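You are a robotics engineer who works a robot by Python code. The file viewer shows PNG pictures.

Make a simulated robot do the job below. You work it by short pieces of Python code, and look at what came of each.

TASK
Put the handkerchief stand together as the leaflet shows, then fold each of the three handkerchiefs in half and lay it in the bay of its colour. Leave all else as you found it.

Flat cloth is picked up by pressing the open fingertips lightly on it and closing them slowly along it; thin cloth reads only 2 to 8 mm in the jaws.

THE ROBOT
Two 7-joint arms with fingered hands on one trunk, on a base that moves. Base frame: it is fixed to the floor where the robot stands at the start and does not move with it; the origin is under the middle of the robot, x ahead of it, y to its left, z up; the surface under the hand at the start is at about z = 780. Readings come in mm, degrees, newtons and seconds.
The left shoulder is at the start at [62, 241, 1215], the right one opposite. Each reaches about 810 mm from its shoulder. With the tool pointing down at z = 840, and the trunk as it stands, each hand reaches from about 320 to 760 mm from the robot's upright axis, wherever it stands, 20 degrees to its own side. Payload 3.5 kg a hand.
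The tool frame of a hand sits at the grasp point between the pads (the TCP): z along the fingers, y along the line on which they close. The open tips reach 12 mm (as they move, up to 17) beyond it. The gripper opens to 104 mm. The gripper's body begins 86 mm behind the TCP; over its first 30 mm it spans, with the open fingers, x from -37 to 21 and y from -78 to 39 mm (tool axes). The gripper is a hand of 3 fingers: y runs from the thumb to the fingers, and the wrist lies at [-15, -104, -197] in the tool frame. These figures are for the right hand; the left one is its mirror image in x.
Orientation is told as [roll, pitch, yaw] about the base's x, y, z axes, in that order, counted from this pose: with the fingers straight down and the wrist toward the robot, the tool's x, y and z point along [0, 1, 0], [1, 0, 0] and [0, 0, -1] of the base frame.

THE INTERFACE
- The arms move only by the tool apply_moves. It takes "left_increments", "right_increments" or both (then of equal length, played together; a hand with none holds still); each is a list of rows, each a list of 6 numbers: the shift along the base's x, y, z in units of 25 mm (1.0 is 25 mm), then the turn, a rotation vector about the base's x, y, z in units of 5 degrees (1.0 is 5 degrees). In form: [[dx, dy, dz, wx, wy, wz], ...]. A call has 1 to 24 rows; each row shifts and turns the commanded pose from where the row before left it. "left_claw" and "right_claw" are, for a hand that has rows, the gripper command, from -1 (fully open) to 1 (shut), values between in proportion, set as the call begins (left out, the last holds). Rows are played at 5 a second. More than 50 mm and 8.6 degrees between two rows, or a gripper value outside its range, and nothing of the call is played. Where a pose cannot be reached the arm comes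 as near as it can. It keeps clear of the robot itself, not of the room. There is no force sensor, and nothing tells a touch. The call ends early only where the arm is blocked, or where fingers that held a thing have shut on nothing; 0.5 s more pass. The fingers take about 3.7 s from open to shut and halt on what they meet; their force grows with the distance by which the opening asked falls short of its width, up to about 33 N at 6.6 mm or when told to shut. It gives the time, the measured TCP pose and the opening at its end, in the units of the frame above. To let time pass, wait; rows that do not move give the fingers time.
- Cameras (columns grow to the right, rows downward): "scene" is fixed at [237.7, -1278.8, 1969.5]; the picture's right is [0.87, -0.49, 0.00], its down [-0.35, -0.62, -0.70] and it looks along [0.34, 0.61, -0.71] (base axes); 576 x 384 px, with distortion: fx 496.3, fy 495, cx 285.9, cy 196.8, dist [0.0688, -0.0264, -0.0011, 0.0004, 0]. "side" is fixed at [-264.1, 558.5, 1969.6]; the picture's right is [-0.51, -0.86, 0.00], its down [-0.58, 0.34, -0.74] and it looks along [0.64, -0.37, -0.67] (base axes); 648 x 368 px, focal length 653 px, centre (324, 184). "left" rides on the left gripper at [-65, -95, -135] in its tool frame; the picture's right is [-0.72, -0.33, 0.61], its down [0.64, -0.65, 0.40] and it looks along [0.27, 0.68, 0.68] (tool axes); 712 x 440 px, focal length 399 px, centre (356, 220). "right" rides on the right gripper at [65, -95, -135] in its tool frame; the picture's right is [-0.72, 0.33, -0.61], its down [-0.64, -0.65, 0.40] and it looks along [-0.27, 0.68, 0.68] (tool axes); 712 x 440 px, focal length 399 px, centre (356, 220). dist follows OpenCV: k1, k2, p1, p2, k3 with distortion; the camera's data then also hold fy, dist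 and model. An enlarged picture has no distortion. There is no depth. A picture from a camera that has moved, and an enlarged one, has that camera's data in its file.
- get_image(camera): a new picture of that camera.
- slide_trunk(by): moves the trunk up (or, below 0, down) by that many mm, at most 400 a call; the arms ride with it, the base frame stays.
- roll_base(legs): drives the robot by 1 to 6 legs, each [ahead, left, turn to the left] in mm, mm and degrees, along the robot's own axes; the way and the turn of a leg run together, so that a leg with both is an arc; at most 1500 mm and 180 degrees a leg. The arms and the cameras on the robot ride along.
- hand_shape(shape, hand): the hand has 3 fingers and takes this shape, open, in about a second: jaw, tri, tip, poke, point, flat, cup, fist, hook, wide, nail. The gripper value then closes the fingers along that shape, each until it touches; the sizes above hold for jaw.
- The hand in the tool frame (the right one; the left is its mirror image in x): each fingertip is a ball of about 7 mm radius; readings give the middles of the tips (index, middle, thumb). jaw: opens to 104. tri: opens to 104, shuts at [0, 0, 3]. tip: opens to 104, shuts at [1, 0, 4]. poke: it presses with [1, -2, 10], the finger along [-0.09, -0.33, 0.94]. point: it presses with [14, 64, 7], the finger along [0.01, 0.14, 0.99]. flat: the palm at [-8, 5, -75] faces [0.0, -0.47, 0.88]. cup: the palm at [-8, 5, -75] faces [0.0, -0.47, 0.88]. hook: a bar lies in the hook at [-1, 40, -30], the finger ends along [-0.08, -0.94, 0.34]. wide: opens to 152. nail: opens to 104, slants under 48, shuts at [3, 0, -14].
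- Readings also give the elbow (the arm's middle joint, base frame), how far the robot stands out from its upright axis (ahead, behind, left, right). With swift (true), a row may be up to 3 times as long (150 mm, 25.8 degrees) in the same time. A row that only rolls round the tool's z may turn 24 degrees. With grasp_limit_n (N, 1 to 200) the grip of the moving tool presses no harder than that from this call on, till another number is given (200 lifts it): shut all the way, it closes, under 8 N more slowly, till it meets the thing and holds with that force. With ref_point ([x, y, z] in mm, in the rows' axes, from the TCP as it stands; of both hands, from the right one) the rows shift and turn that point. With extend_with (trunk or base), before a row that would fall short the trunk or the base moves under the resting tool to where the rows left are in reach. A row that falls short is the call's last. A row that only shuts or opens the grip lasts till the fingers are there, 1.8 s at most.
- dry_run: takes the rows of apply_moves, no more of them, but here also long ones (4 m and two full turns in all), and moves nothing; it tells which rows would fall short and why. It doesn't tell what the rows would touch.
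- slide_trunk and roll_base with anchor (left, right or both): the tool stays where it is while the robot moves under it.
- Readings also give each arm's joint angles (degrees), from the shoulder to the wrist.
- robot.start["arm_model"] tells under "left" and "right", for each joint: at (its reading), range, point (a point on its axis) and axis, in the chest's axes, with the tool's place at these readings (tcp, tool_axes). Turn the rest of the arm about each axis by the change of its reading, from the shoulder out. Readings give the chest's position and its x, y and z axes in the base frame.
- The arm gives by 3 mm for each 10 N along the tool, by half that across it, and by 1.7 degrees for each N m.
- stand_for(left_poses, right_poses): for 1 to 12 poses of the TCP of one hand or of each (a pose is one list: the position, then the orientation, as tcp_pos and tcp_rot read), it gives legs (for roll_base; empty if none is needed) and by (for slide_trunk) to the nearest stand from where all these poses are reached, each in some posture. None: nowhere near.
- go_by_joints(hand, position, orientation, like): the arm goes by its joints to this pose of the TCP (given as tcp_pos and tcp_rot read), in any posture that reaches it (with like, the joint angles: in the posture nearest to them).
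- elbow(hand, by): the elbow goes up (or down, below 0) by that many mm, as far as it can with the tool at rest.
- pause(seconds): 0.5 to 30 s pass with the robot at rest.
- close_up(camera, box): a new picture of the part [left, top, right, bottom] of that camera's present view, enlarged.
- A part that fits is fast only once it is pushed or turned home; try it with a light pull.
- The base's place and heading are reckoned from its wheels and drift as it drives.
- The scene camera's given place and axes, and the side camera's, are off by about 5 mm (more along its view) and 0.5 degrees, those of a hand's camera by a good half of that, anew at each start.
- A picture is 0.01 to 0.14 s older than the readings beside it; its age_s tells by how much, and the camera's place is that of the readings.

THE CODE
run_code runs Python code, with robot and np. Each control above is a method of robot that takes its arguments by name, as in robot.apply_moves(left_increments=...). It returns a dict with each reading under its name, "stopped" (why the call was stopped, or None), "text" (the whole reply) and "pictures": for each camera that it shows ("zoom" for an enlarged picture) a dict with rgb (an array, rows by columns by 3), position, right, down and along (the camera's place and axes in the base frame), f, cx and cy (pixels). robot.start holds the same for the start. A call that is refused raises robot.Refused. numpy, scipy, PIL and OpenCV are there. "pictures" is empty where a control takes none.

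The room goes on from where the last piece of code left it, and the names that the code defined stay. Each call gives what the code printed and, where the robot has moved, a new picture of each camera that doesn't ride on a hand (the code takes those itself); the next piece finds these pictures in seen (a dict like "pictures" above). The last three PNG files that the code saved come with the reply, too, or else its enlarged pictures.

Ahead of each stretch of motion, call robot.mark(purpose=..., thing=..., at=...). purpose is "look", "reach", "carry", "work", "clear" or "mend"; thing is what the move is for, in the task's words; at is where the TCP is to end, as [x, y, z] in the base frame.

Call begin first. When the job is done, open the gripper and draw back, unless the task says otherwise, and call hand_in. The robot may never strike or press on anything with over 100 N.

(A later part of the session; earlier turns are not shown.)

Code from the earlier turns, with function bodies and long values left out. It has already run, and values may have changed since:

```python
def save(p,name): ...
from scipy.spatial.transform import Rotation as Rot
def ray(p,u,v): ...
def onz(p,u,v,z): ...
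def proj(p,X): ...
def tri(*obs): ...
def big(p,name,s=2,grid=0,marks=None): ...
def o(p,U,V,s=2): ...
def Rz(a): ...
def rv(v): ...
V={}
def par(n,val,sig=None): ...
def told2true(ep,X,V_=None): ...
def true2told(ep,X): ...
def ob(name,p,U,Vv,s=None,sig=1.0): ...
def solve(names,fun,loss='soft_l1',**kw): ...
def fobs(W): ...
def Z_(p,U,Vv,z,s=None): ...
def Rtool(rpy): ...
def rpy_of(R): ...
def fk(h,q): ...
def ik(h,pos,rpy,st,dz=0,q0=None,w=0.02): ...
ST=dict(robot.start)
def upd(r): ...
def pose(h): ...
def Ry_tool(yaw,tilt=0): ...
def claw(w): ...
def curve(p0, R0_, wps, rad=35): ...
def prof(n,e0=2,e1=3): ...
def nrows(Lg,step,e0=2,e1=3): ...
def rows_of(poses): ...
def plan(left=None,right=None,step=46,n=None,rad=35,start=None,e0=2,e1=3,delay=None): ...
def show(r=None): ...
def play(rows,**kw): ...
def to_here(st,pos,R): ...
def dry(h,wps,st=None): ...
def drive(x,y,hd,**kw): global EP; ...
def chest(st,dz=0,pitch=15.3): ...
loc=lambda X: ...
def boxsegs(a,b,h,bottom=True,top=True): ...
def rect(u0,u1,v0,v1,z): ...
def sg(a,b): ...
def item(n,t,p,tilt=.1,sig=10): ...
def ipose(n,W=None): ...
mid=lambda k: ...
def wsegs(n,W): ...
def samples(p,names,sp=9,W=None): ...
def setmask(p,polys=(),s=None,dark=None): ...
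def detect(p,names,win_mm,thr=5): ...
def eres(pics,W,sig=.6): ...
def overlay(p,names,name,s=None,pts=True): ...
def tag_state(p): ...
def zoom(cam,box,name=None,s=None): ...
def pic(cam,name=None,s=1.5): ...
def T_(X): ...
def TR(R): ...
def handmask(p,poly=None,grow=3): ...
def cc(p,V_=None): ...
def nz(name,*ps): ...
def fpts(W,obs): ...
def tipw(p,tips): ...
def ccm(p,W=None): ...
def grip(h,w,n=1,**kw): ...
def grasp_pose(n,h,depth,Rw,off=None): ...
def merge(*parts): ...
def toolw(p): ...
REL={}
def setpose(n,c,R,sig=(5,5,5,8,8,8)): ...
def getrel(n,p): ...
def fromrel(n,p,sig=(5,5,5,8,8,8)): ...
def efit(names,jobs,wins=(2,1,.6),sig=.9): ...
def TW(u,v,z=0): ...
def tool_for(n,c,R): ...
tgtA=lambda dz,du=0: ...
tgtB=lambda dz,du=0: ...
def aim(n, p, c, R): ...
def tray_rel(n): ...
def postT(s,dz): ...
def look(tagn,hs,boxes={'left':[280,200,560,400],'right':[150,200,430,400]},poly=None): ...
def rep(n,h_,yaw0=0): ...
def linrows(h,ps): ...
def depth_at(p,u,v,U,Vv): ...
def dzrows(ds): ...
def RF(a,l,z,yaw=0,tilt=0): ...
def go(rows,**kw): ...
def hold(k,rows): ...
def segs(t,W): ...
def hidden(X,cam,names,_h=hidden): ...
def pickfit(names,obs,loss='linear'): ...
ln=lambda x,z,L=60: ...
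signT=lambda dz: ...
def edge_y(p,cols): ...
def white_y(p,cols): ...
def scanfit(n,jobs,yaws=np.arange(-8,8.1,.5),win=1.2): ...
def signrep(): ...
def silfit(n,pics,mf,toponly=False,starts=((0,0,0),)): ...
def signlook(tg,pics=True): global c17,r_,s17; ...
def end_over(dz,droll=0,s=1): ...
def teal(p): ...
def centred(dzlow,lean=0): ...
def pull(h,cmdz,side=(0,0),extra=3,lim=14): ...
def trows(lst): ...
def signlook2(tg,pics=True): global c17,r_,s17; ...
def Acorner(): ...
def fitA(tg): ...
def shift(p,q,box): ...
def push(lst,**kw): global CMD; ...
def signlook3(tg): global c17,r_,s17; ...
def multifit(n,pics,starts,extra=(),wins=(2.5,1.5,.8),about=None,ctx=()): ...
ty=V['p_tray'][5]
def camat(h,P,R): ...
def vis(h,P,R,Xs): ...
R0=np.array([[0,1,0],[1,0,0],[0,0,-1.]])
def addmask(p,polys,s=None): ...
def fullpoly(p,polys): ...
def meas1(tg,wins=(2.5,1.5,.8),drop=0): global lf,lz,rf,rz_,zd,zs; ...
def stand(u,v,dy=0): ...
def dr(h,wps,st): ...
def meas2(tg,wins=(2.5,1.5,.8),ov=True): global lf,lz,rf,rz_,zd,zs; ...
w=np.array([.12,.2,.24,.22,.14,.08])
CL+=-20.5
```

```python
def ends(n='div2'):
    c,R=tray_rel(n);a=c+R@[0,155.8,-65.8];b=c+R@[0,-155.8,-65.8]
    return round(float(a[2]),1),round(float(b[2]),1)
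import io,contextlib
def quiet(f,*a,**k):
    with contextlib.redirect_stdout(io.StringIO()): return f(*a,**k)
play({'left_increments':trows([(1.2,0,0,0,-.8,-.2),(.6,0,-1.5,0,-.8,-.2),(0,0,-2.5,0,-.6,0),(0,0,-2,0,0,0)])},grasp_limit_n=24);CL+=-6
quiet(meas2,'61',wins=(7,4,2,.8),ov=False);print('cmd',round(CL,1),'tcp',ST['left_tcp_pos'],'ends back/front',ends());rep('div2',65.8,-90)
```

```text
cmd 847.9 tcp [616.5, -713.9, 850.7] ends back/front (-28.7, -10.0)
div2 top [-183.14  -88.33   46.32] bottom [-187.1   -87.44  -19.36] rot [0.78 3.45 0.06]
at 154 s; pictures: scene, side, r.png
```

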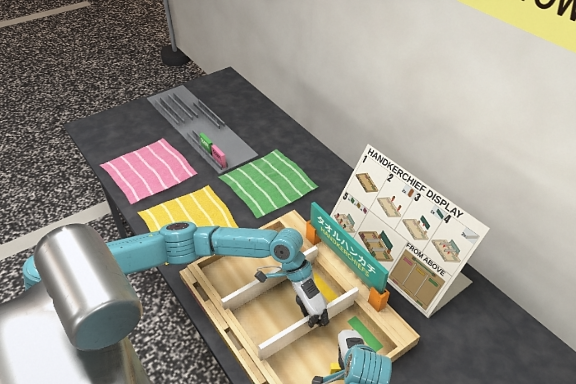

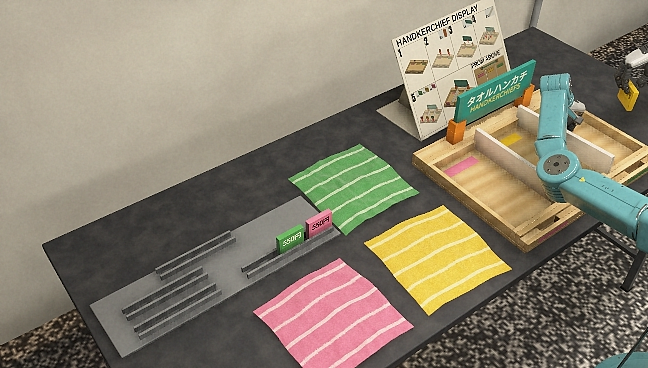

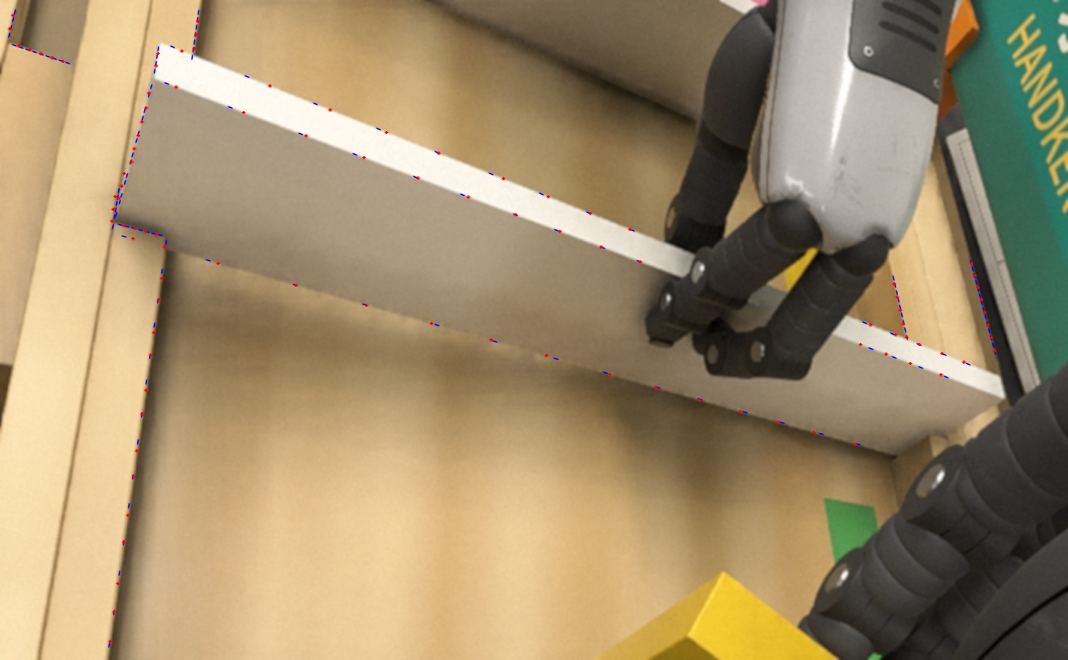

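```python
for i,(du,d) in enumerate([(-.5,-4),(-.5,-2.5),(-.4,-2.5),(-.3,-2.5)]):
    play({'left_increments':trows([(du,0,d)])});CL+=d
    quiet(meas2,'62%d'%i,wins=(5,3,1.5,.8),ov=False);print('cmd',round(CL,1),'tcp',ST['left_tcp_pos'],'lag',round(ST['left_tcp_pos'][2]-CL,1),'ends back/front',ends());rep('div2',65.8,-90)
```

```text
cmd 843.9 tcp [616.2, -714.1, 847.2] lag 3.3 ends back/front (-31.1, -14.6)
div2 top [-183.52  -88.59   42.83] bottom [-187.    -87.55  -22.87] rot [0.91 3.03 0.05]
cmd 841.4 tcp [615.9, -714.2, 845.3] lag 3.9 ends back/front (-30.9, -18.2)
div2 top [-184.84  -88.7    41.22] bottom [-187.52  -87.69  -24.52] rot [0.88 2.33 0.05]
cmd 838.9 tcp [615.4, -714.4, 842.8] lag 3.9 ends back/front (-30.8, -23.3)
div2 top [-185.63  -88.75   38.73] bottom [-187.22  -87.62  -27.04] rot [ 0.98  1.38 -0.  ]
cmd 836.4 tcp [615.2, -714.2, 840.8] lag 4.4 ends back/front (-30.9, -27.0)
div2 top [-185.97  -88.55   36.87] bottom [-186.79  -87.6   -28.92] rot [0.83 0.72 0.01]
at 156 s; pictures: scene, side, r.png
```

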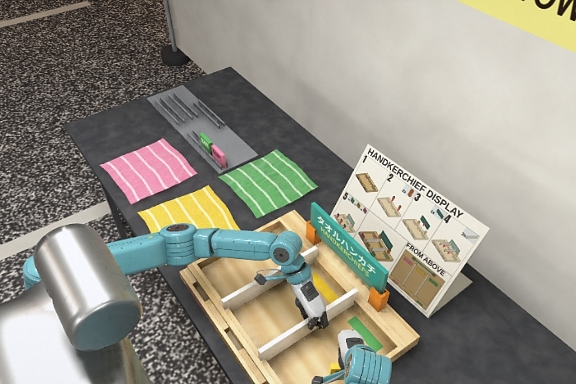

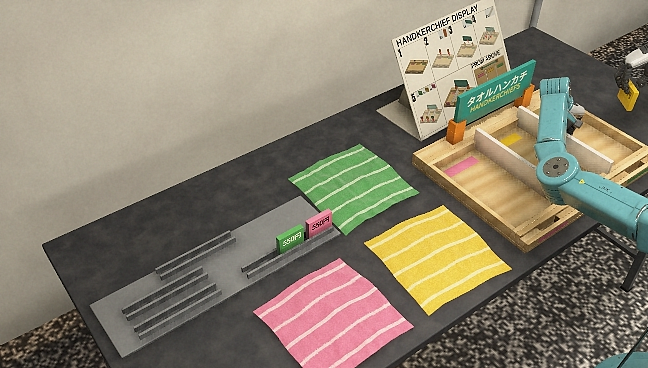

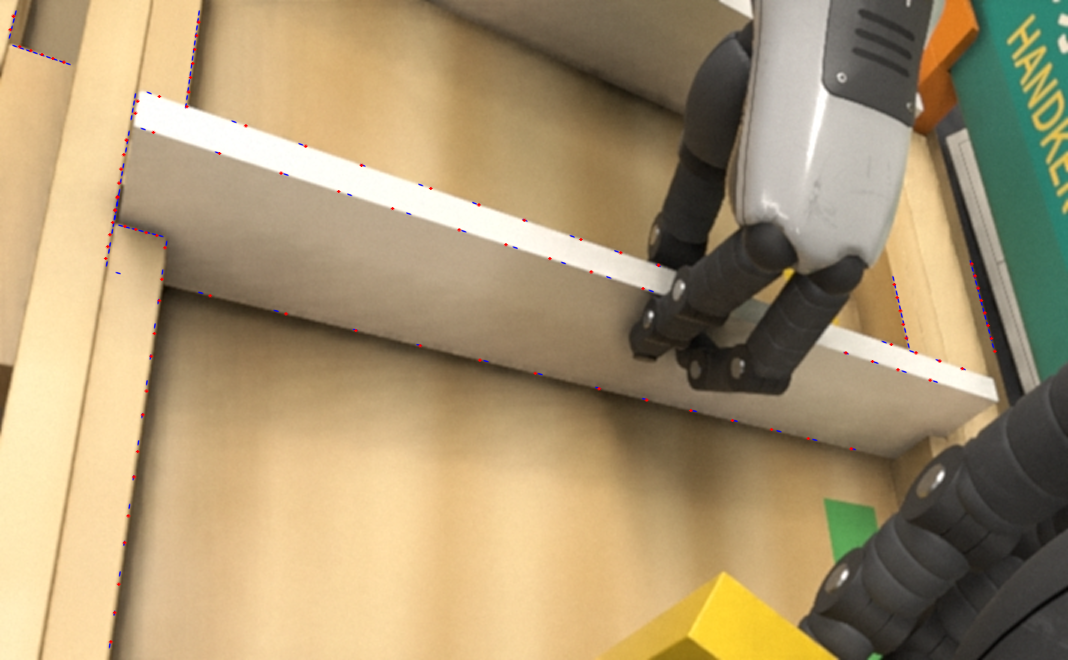

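```python
play({'left_increments':trows([(0,.2,-3),(0,.2,-4),(0,0,-3.5),(0,0,-1.5)])},grasp_limit_n=28);CL+=-12
quiet(meas2,'63',wins=(4,2,.8),ov=False);print('cmd',round(CL,1),'tcp',ST['left_tcp_pos'],'ends back/front',ends());rep('div2',65.8,-90)
pull('left',CL,extra=2.6,lim=18);show()
quiet(meas2,'64',wins=(3,1.5,.8));print('ends back/front',ends());rep('div2',65.8,-90)
```

```text
cmd 824.4 tcp [615.0, -714.6, 837.9] ends back/front (-31.2, -30.6)
div2 top [-186.38  -88.11   34.89] bottom [-186.5   -87.28  -30.9 ] rot [0.73 0.11 0.03]
rose 1.5 of 2.6
left [614.8, -713.8, 839.4] [2.0, -1.2, -80.9] w 1.8 q [89.6, 0.6, -66.0, 59.7, 84.0, -68.7, -36.0] elb [400.0, -420.0, 992.0]
right [584.7, -892.6, 955.2] [0.1, -0.1, 58.0] w 6.6 q [109.0, 65.9, -77.6, 102.8, 104.5, -69.1, -15.0] elb [328.0, -1153.0, 1078.0]
t 157.6 base [14.3, -678.1, 5.7] chest [110.5, -668.6, 1067.7] stopped None
ends back/front (-31.1, -30.7)
div2 top [-186.19  -87.6    34.91] bottom [-186.29  -87.27  -30.89] rot [0.29 0.08 0.05]
at 158 s; pictures: scene, side, r.png, s.png, d.png
```

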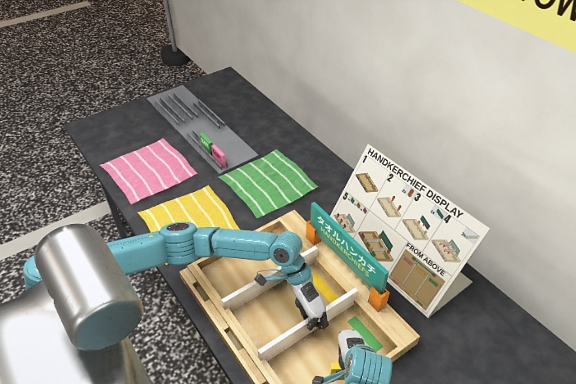

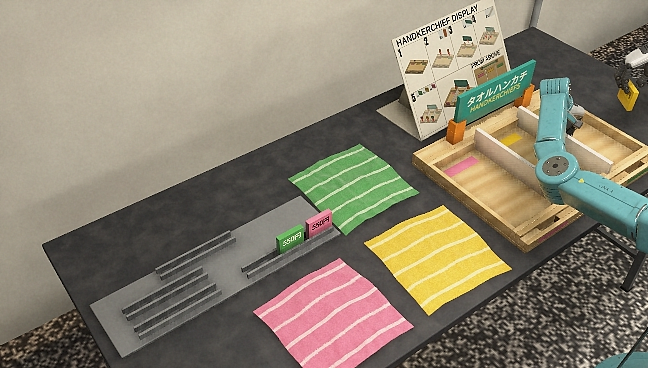

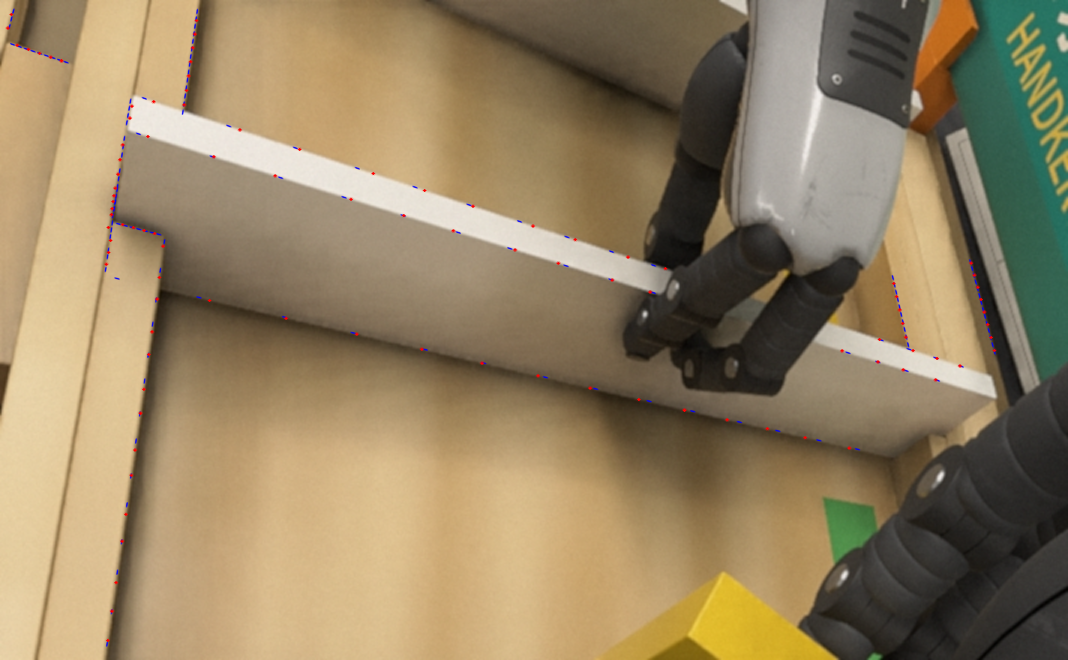

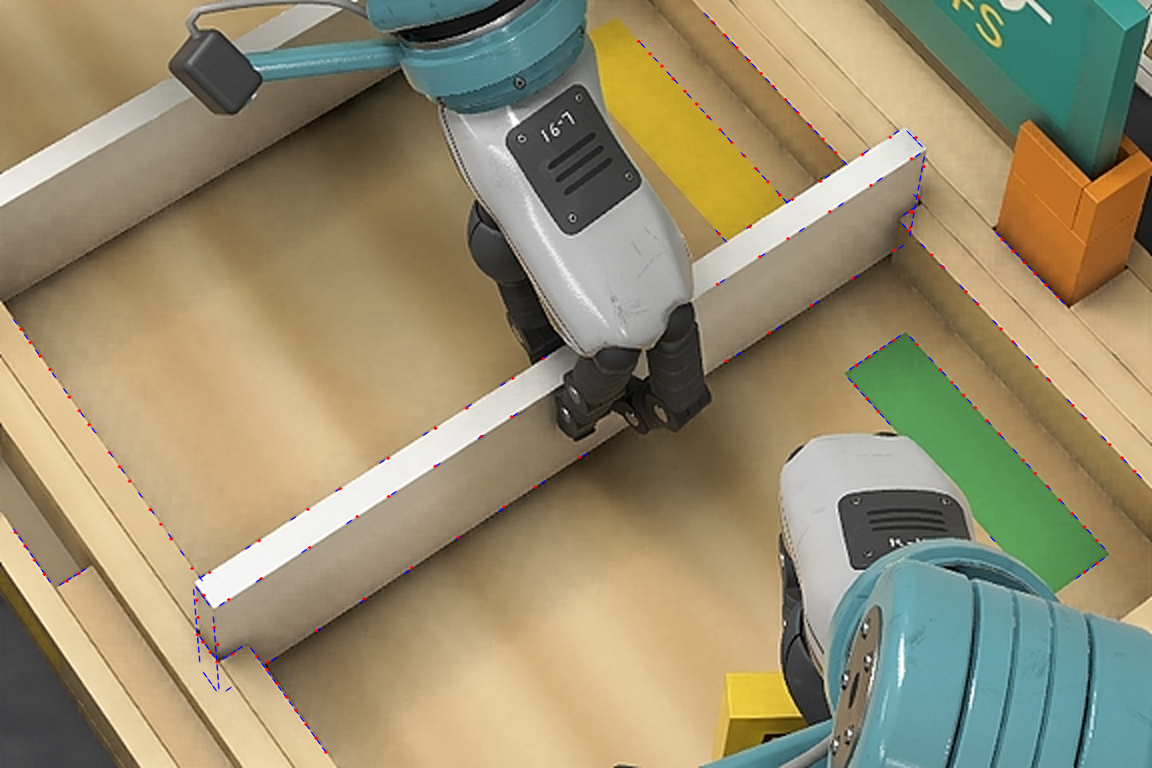

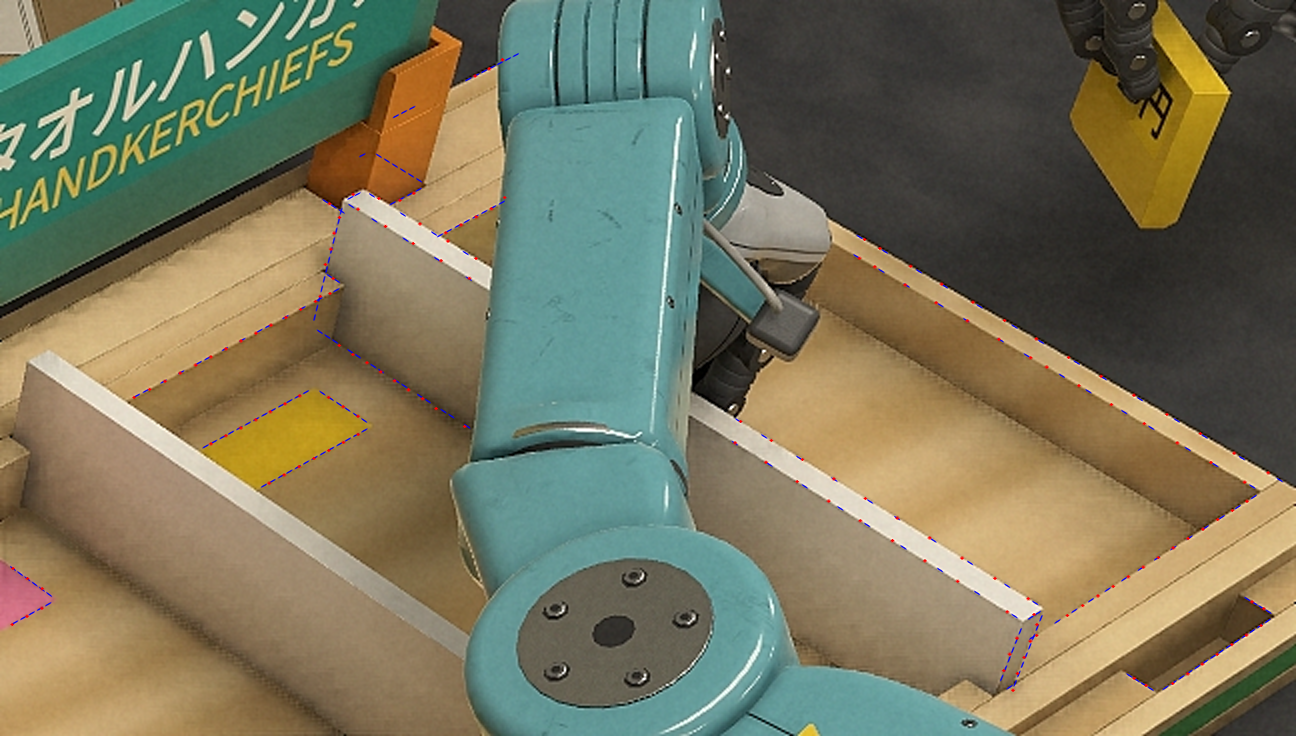

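```python
DIV2P=V['p_div2'].copy()
L=look('65',['right'],boxes={'right':[190,210,430,390]});rf,rz_=L['right']
TH_R=[[(455,490),(475,455),(560,450),(600,400),(700,400),(640,570),(570,560),(470,525)],[(495,385),(520,335),(690,195),(700,420),(575,440),(535,415)]]
def tagmask(p):
    pl=TH_R if p['cam']=='right' else TH_L
    addmask(p,fullpoly(p,pl))
for p in(rf,rz_):tagmask(p)
fromrel('yellow',rf)
zd=zoom('side',[600,65,648,120]);setmask(zd,[])
nz('d65',zd);par('n_d65',[0]*6,[.6]*3+[.01]*3)
efit(['p_yellow','n_d65'],[(rf,['yellow']),(rz_,['yellow']),(zd,['yellow'])],wins=(3,2,1,.6))
print(getrel('yellow',rf));print(np.degrees(Rot.from_matrix(R0@REL['yellow'][1]).as_rotvec()))
overlay(rz_,['yellow'],'r.png');overlay(zd,['yellow'],'d.png')
```

```text
n [43, 85, 66] med [0.23, 0.31, 0.23]
p_yellow [ 592.57 -914.29  964.23    0.95   -1.86   61.87] [0.18 0.17 0.32 0.07 0.09 0.09]
n_d65 [-0.26 -0.16 -0.05 -0.    0.   -0.  ] [0.38 0.53 0.45 0.01 0.01 0.01]
(array([-2.07, -2.93, -9.04]), array([[ 0.05,  1.  , -0.02],
       [ 1.  , -0.05, -0.03],
       [-0.03, -0.01, -1.  ]]))
[ 0.9  -1.74  2.89]
at 158 s; pictures: r.png, d.png
```

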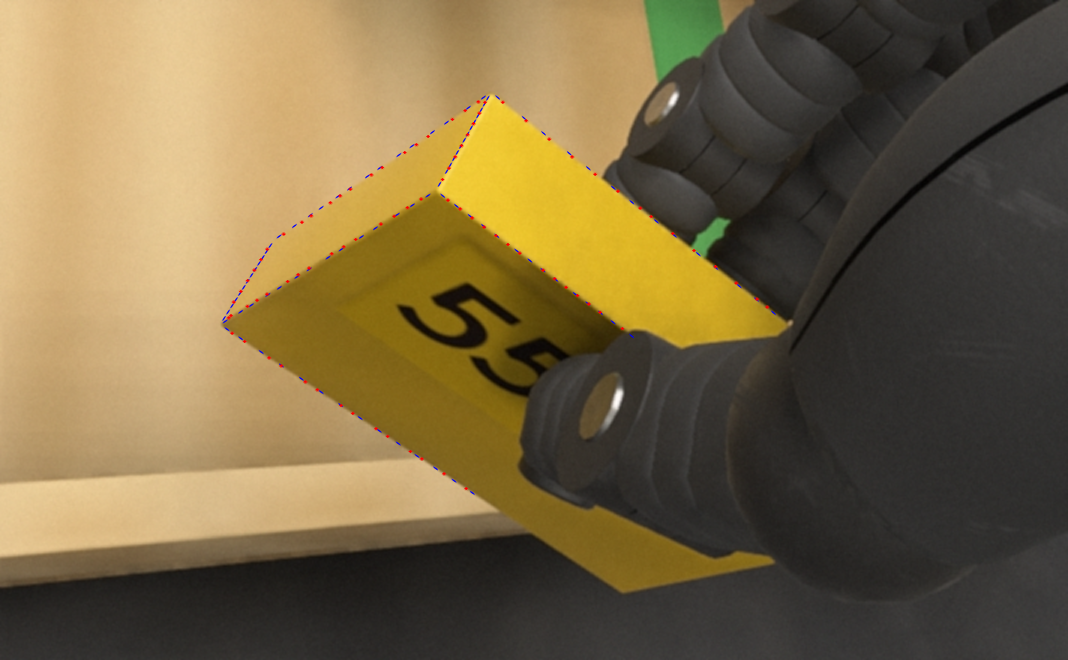

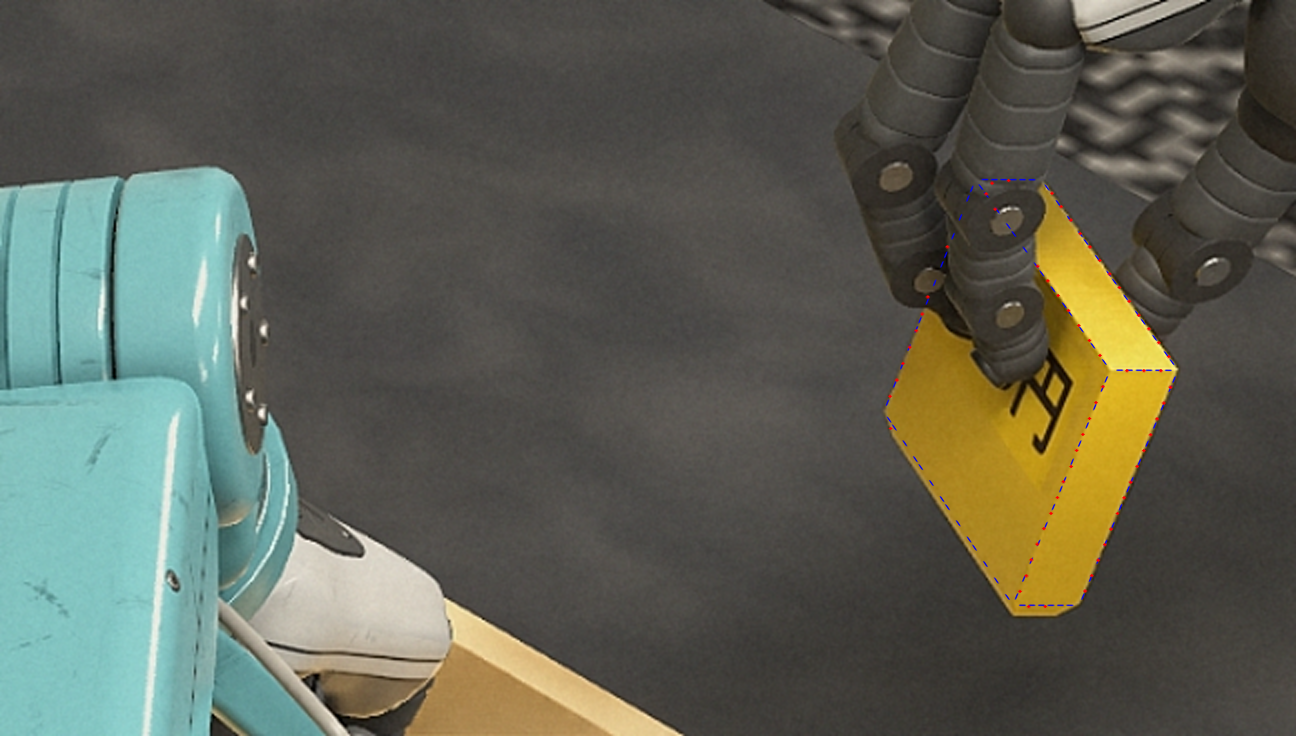

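```python
pl0,Rl0=pose('left')
PLh,RLh=RF(520,250,930)
rl=plan(left=[(pl0+[0,0,55],None),(pl0+[-10,40,88],None),(PLh,RLh)],n=16,e0=2,e1=3,rad=30)
PR,RR=aim('yellow',rf,TW(-364.2,0,62.5+5),Rz(ty));print(PR,rpy_of(RR))
rr=plan(right=[(PR+[-3,-25,45],RR),(PR,RR)],n=14,e0=2,e1=4,rad=25)
allr=merge((rl,3),(rr,10))
print(len(allr['left_increments']),robot.dry_run(**allr)['text'])
```

```text
[ 432.78 -633.53  879.48] [-0.94  1.71  1.87]
24 every row is in reach
left fingertips at the last pose, as now bent (base frame): [[511.0, -384.0, 925.0], [511.0, -366.0, 927.0], [490.0, -378.0, 927.0]]
right fingertips at the last pose, as now bent (base frame): [[440.0, -627.0, 875.0], [443.0, -643.0, 875.0], [417.0, -633.0, 877.0]]
at 158 s; pictures: scene, side
```

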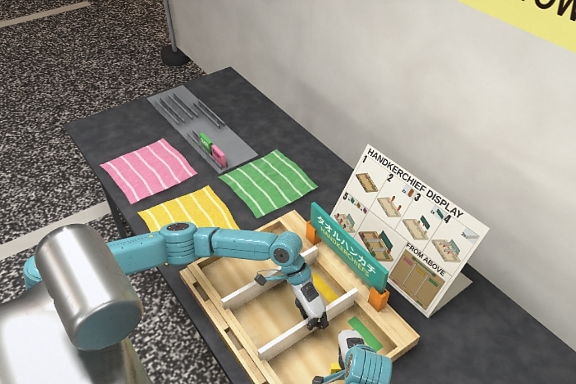

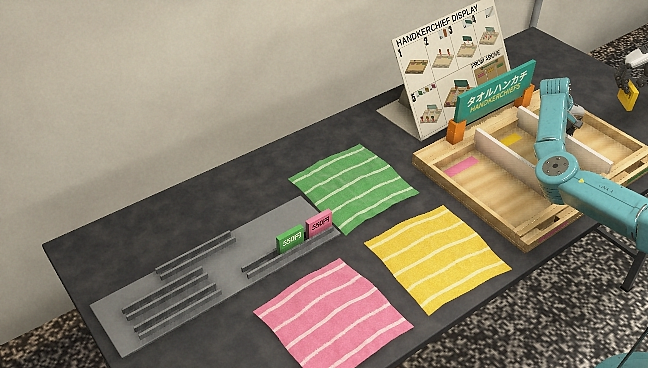

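```python
robot.mark(purpose='clear',thing='second divider',at=[float(x) for x in PLh])
play({'left_increments':allr['left_increments'][:10]},left_claw=claw(42))
robot.mark(purpose='carry',thing='yellow price tag',at=[float(x) for x in PR])
play({a:b[10:] for a,b in allr.items()});show()
L=look('66',['right'],boxes={'right':[170,200,450,400]});rf,rz_=L['right']
for p in(rf,rz_):tagmask(p)
fromrel('yellow',rf);rep('yellow',62.5)
zd=zoom('side',[550,150,648,215]);zs=zoom('scene',[200,295,290,365])
overlay(rf,['yellow','tray','div1','div2'],'r.png');overlay(zd,['yellow','tray','div1','div2'],'d.png');overlay(zs,['yellow','tray','div1','div2'],'s.png')
```

```text
left [506.1, -377.6, 930.1] [0.1, 0.0, 5.6] w 41.3 q [88.7, 60.4, -56.6, 127.8, 61.9, -92.3, 59.1] elb [246.0, -161.0, 1030.0]
right [432.7, -633.0, 879.0] [-1.0, 2.0, 2.2] w 6.3 q [119.9, 9.7, -97.7, 125.9, 68.6, -95.4, 119.3] elb [447.0, -899.0, 1136.0]
t 164.5 base [14.3, -678.1, 5.7] chest [109.8, -668.4, 1068.5] stopped None
yellow top [-364.18    0.53   67.04] bottom [-364.49    0.48    4.54] rot [-0.04  0.29  0.33]
at 164 s; pictures: scene, side, r.png, d.png, s.png
```

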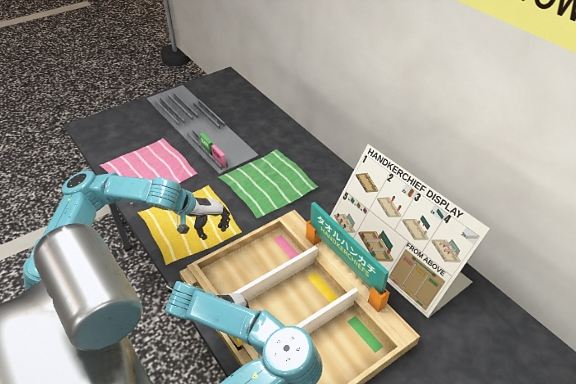

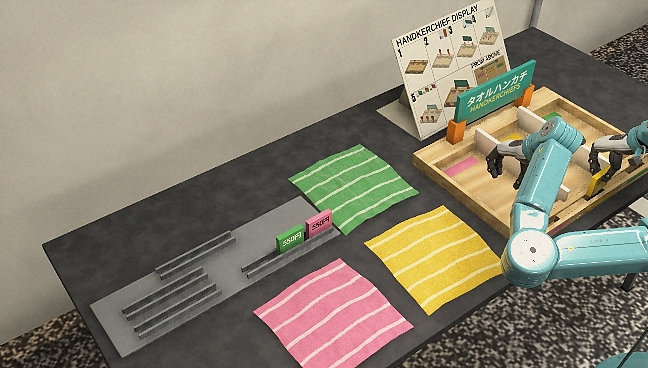

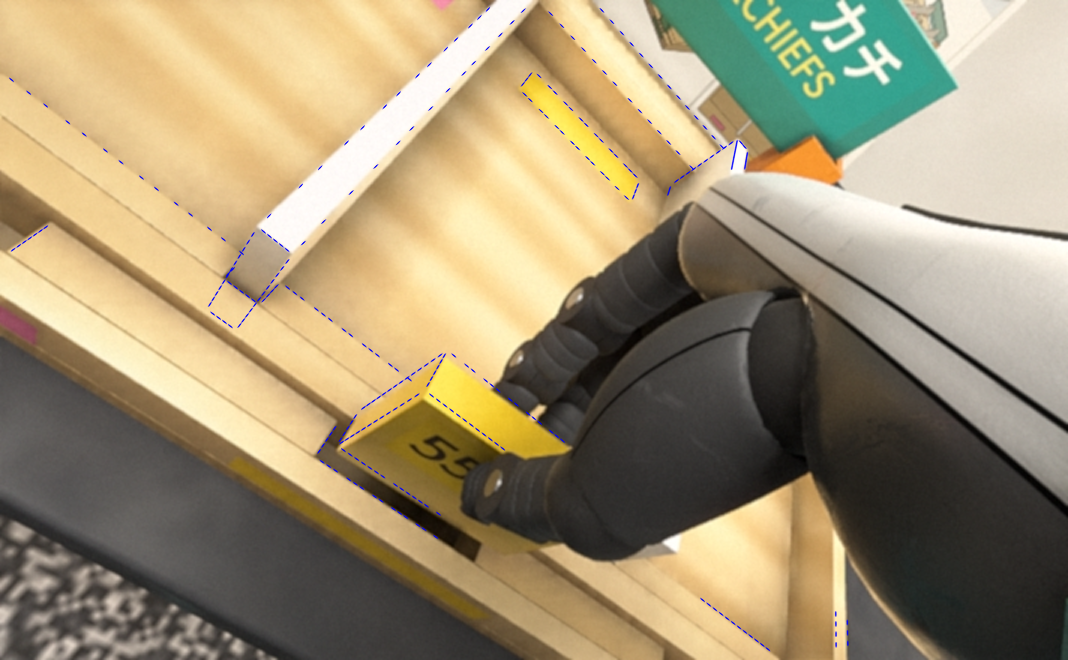

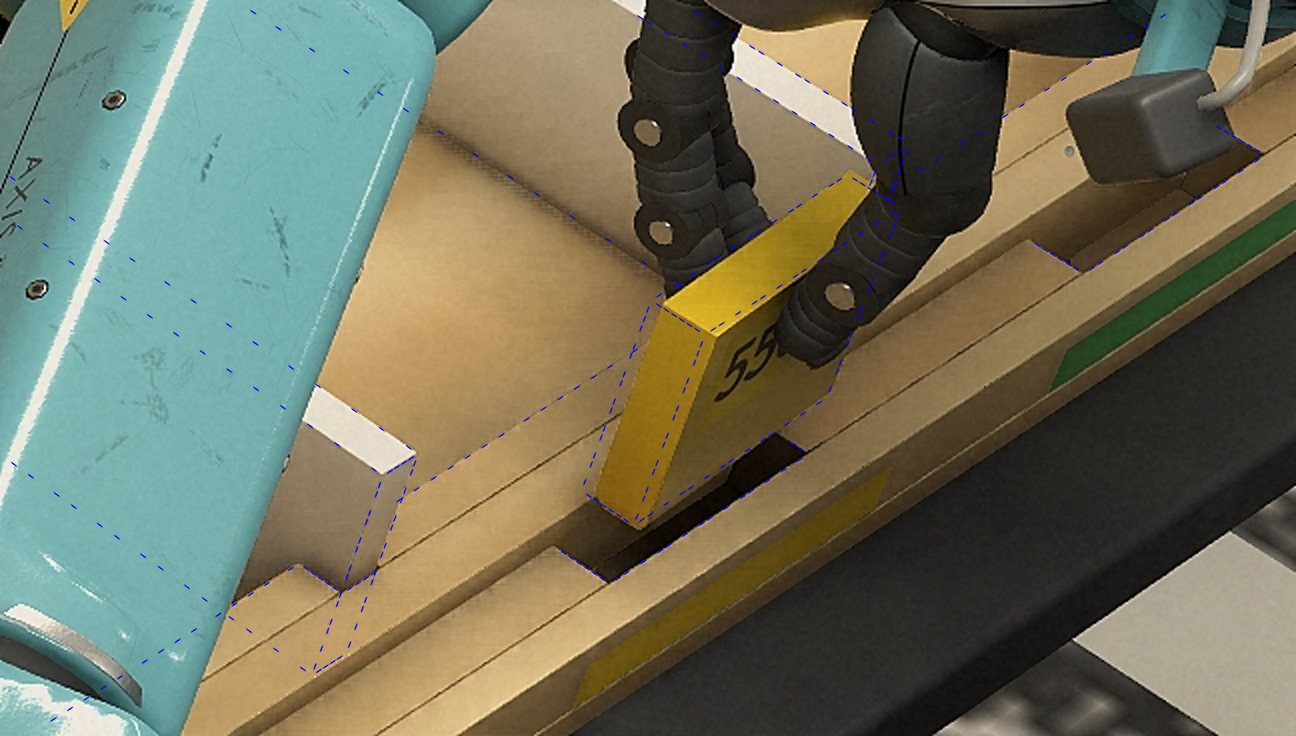

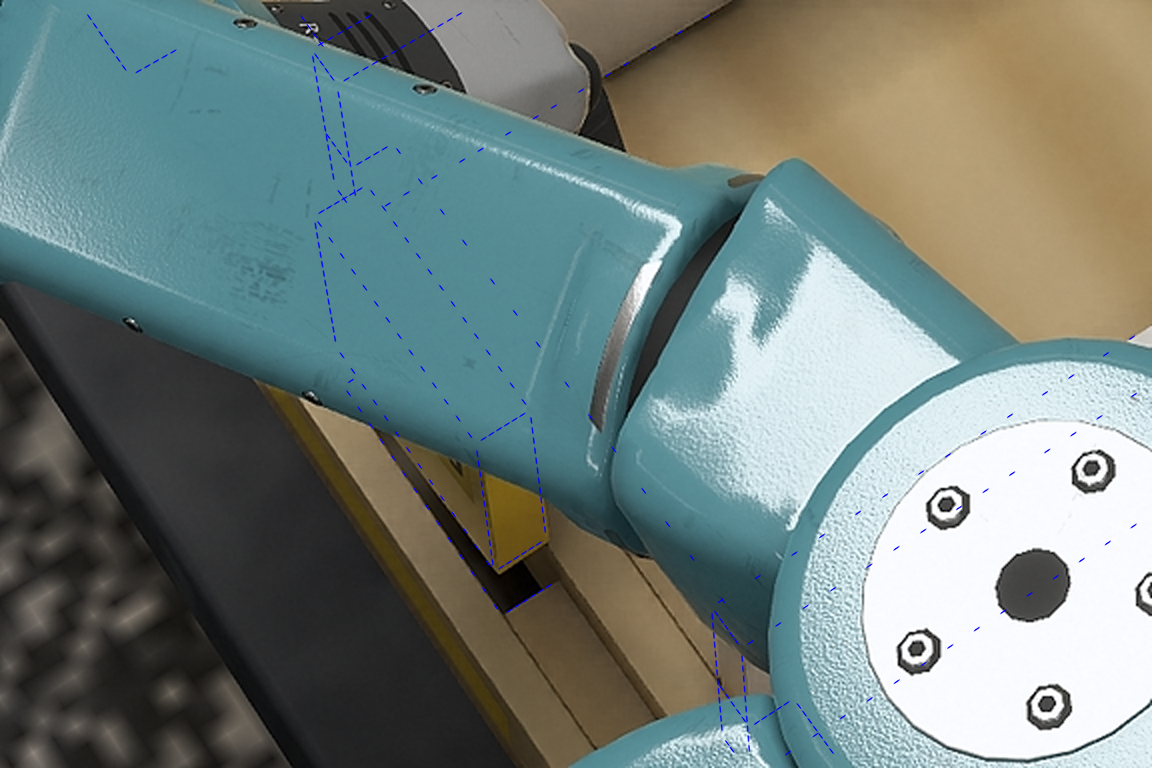

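```python
setmask(zd,[[(0,0),(490,0),(430,130),(180,736),(0,736)],[(610,0),(1296,0),(1296,60),(1240,150),(1070,200),(960,260),(835,380),(770,350),(790,280),(860,190),(770,230),(660,305),(610,130)]])
m_d=zd['mask'];m_r=(rf['mask'],rz_['mask'])
def meast(n,tg,wins=(3,1.5,.8),new=True):
    global rf,rz_,zd
    if new:
        L=look(tg,['right'],boxes={'right':[170,200,450,400]});rf,rz_=L['right'];rf['mask'],rz_['mask']=m_r
        zd=zoom('side',[550,150,648,215]);zd['mask']=m_d
    nz('d'+tg,zd);par('n_d'+tg,[0]*6,[.3]*3+[.01]*3)
    fromrel(n,rf)
    efit(['p_'+n,'n_r'+tg,'n_d'+tg],[(rf,[n,'tray','div1']),(rz_,[n,'tray']),(zd,[n,'tray','div1'])],wins=wins)
    rep(n,62.5);getrel(n,rf)
    overlay(rz_,[n,'tray'],'r.png');overlay(zd,[n,'tray'],'d.png')
meast('yellow','66',new=False)
```

```text
n [193, 115, 121] med [0.17, 0.24, 0.18]
p_yellow [ 432.44 -656.84  888.9    -0.39    0.1     8.01] [0.2  0.14 0.29 0.11 0.1  0.14]
n_r66 [ 0.14 -0.37  0.39 -0.06 -0.04  0.04] [0.08 0.1  0.18 0.06 0.03 0.04]
n_d66 [ 0.01  0.04 -0.03  0.    0.    0.  ] [0.22 0.25 0.25 0.01 0.01 0.01]
yellow top [-365.18   -0.42   67.77] bottom [-365.27   -0.85    5.27] rot [-0.39  0.09  2.25]
at 164 s; pictures: r.png, d.png
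```

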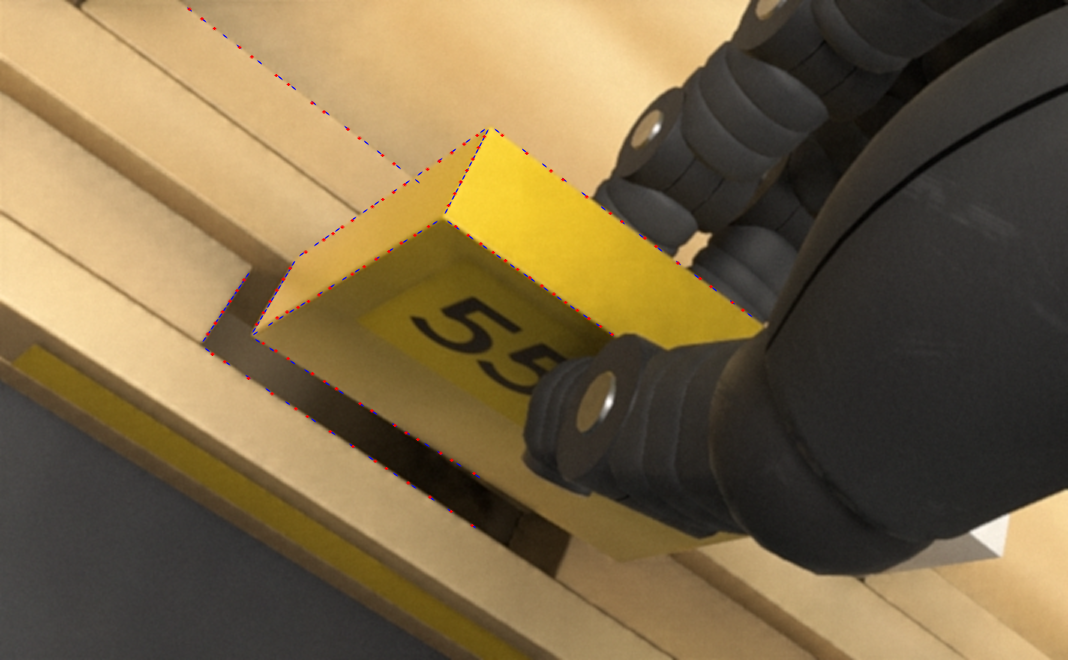

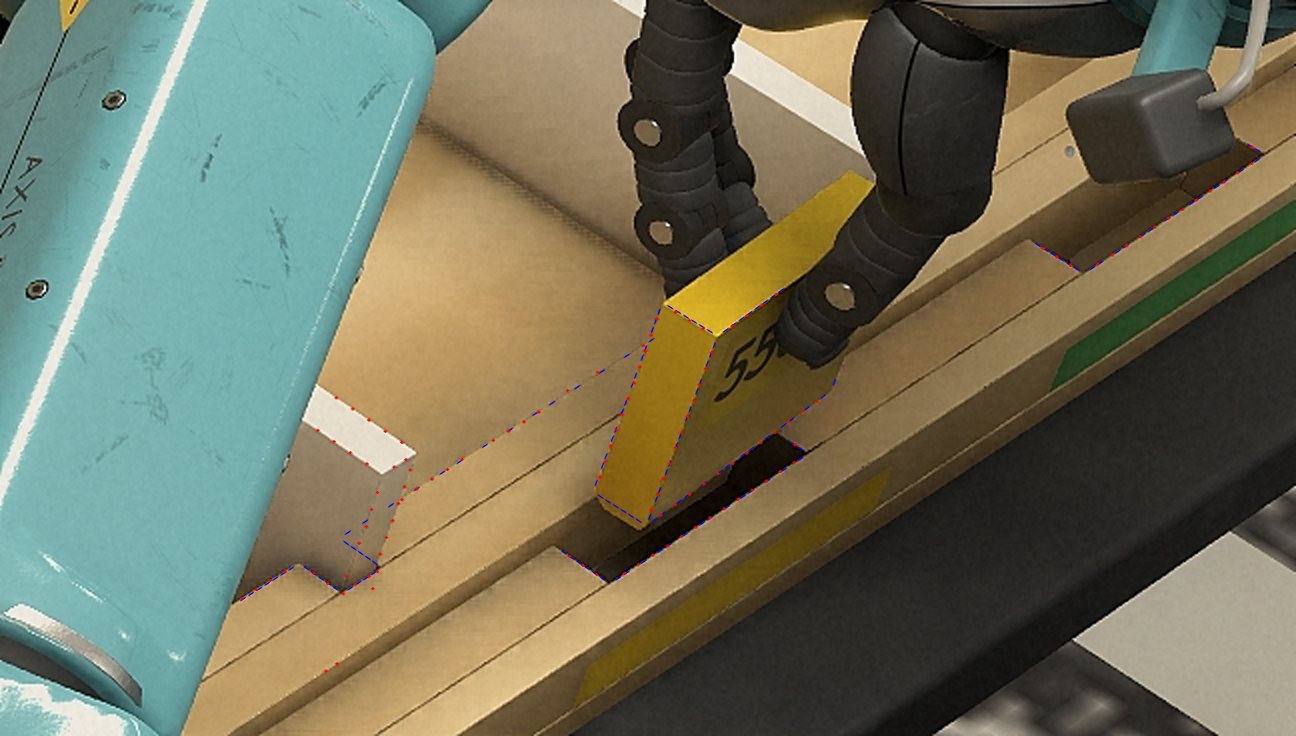

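```python
z0=ST['right_tcp_pos'][2]
robot.mark(purpose='carry',thing='yellow price tag',at=[float(x) for x in np.r_[ST['right_tcp_pos'][:2],z0-36]])
go({'right_increments':trows([(.7,.3,-1.5,.15,0,-1.1),(.6,.3,-2.5,.15,0,-1.1),(0,0,-4),(0,0,-5),(0,0,-6),(0,0,-6),(0,0,-4)])})
CR=z0-29;print('cmd',CR)
meast('yellow','67')
```

```text
left [506.0, -377.6, 930.0] [0.1, 0.0, 5.6] w 41.3 q [88.7, 60.4, -56.6, 127.8, 61.8, -92.3, 59.1] elb [246.0, -161.0, 1030.0]
right [434.1, -632.0, 852.1] [-0.6, 1.7, -0.4] w 6.6 q [116.8, 8.2, -101.0, 125.1, 64.7, -95.8, 123.5] elb [451.0, -891.0, 1118.0]
t 166.2 base [14.3, -678.1, 5.7] chest [109.6, -668.5, 1068.6] stopped None
cmd 850.0
n [191, 117, 128] med [0.22, 0.42, 0.45]
p_yellow [ 434.02 -655.68  862.85   -1.58   -1.92    4.61] [0.23 0.14 0.34 0.13 0.11 0.16]
n_r67 [ 0.1  -0.65  0.96 -0.08  0.03  0.09] [0.09 0.08 0.18 0.08 0.03 0.05]
n_d67 [-0.    0.05 -0.05  0.    0.    0.  ] [0.23 0.25 0.25 0.01 0.01 0.01]
yellow top [-363.49    0.58   41.72] bottom [-361.43   -1.18  -20.72] rot [-1.6  -1.9  -1.15]
at 166 s; pictures: scene, side, r.png, d.png
```

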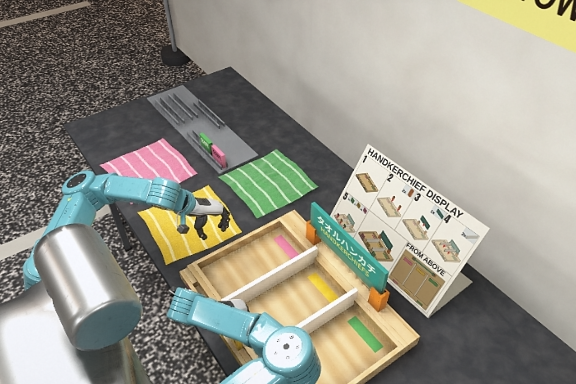

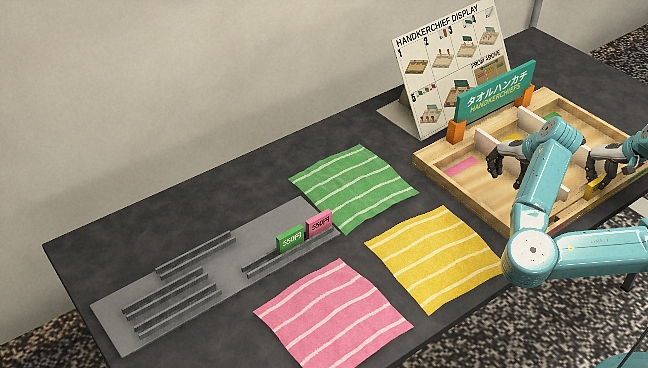

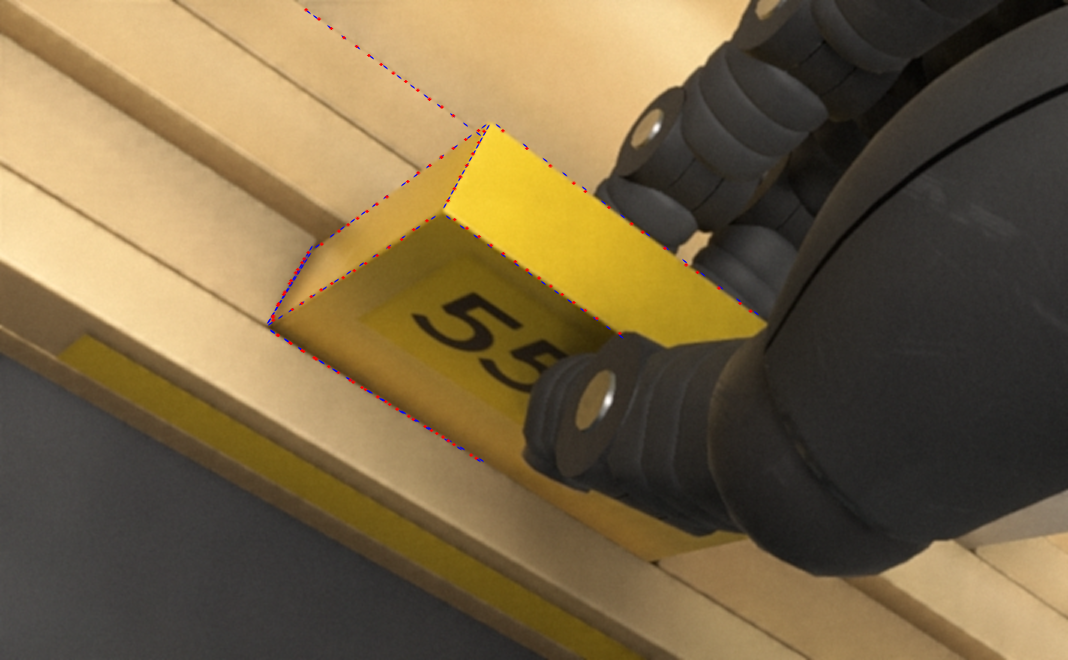

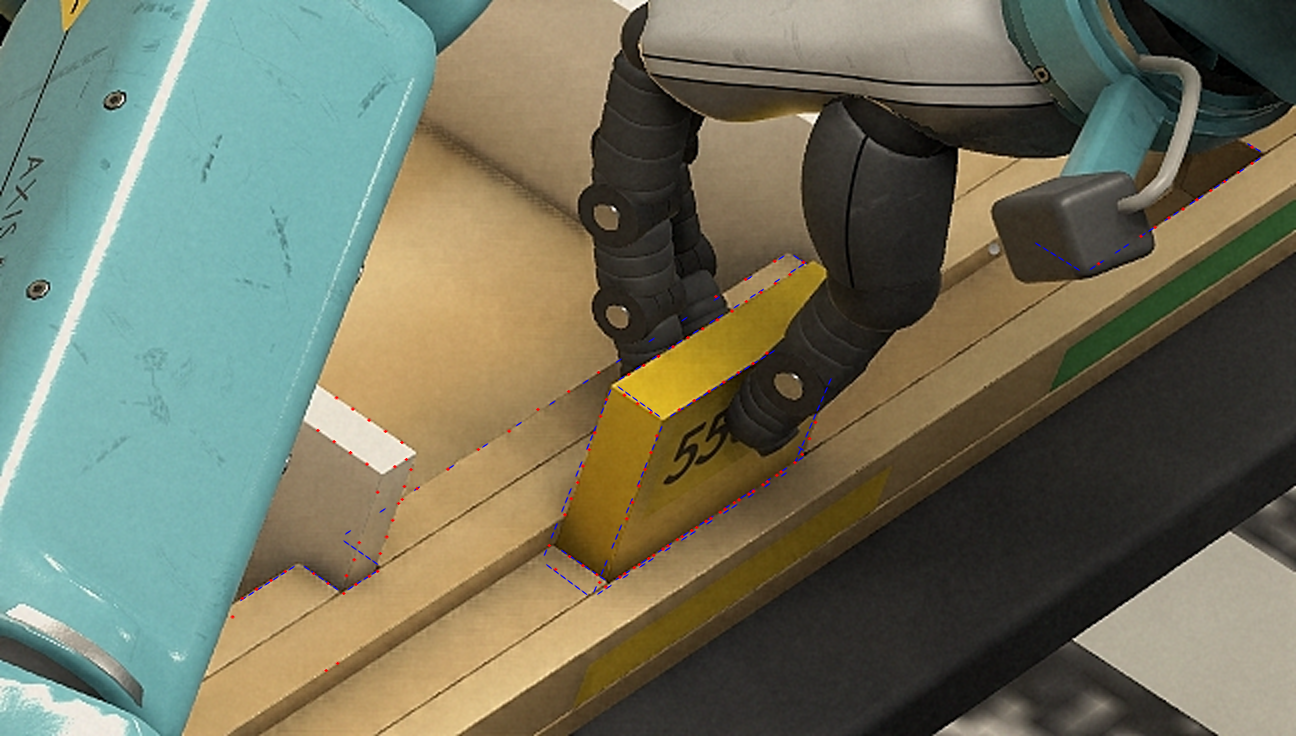

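```python
_samples0=samples
TAGCUT=[False]
def samples(p,names,sp=9,W=None):
    out=_samples0(p,names,sp,W)
    if not TAGCUT[0]:return out
    q=cc(p,W);keep=[];cache={}
    for s in out:
        n=s[0]
        if n in('pink','green','yellow'):
            if n not in cache:cache[n]=wsegs(n,W or V)
            A,B=cache[n][s[1]][:2]
            if max(A[2],B[2])<825:continue
            if abs(A[2]-B[2])>20:
                a,b=proj(q,[A,B]);t=(s[2]-a)@(b-a)/((b-a)@(b-a))
                if A[2]+t*(B[2]-A[2])<822:continue
        keep.append(s)
    return keep
TAGCUT[0]=True
setmask(zd,[[(0,0),(490,0),(430,130),(180,736),(0,736)],[(560,0),(1296,0),(1296,200),(1160,300),(980,330),(830,440),(760,500),(700,470),(710,400),(790,290),(620,400),(560,330)]]);m_d=zd['mask']
meast('yellow','67',new=False)
robot.mark(purpose='work',thing='yellow price tag',at=[float(x) for x in np.r_[ST['right_tcp_pos'][:2],842]])
go({'right_increments':trows([(0,0,-3),(0,0,-3),(0,0,-2)])},grasp_limit_n=22);CR-=8;print('cmd',CR)
meast('yellow','68')
```

```text
n [175, 87, 77] med [0.23, 0.15, 0.27]
p_yellow [ 434.38 -655.61  862.16   -0.99    0.33    4.83] [0.24 0.14 0.33 0.21 0.29 0.22]
n_r67 [ 0.23 -0.64  0.67 -0.05 -0.01  0.09] [0.09 0.08 0.18 0.07 0.03 0.05]
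n_d67 [-0.03  0.   -0.04  0.    0.    0.  ] [0.23 0.25 0.25 0.01 0.01 0.01]
yellow top [-363.12    0.61   41.03] bottom [-363.5    -0.46  -21.46] rot [-0.98  0.34 -0.93]
left [506.0, -377.6, 930.1] [0.1, 0.0, 5.6] w 41.3 q [88.7, 60.4, -56.6, 127.8, 61.8, -92.3, 59.1] elb [246.0, -161.0, 1030.0]
right [433.9, -632.2, 843.4] [-0.6, 1.6, -0.5] w 5.9 q [115.8, 7.9, -102.1, 125.1, 63.4, -95.6, 124.2] elb [452.0, -889.0, 1113.0]
t 167.0 base [14.3, -678.1, 5.7] chest [109.6, -668.5, 1068.5] stopped None
cmd 842.0
n [173, 83, 85] med [0.21, 0.22, 0.2]
p_yellow [ 433.99 -656.2   853.55   -0.43    0.07    6.52] [0.22 0.13 0.33 0.26 0.33 0.22]
n_r68 [ 0.5  -0.4   0.33 -0.07 -0.08  0.07] [0.1  0.07 0.17 0.07 0.03 0.05]
n_d68 [-0.02 -0.   -0.04  0.    0.    0.  ] [0.23 0.25 0.25 0.01 0.01 0.01]
yellow top [-363.57    0.06   32.42] bottom [-363.65   -0.41  -30.08] rot [-0.43  0.07  0.75]
at 167 s; pictures: scene, side, r.png, d.png
```

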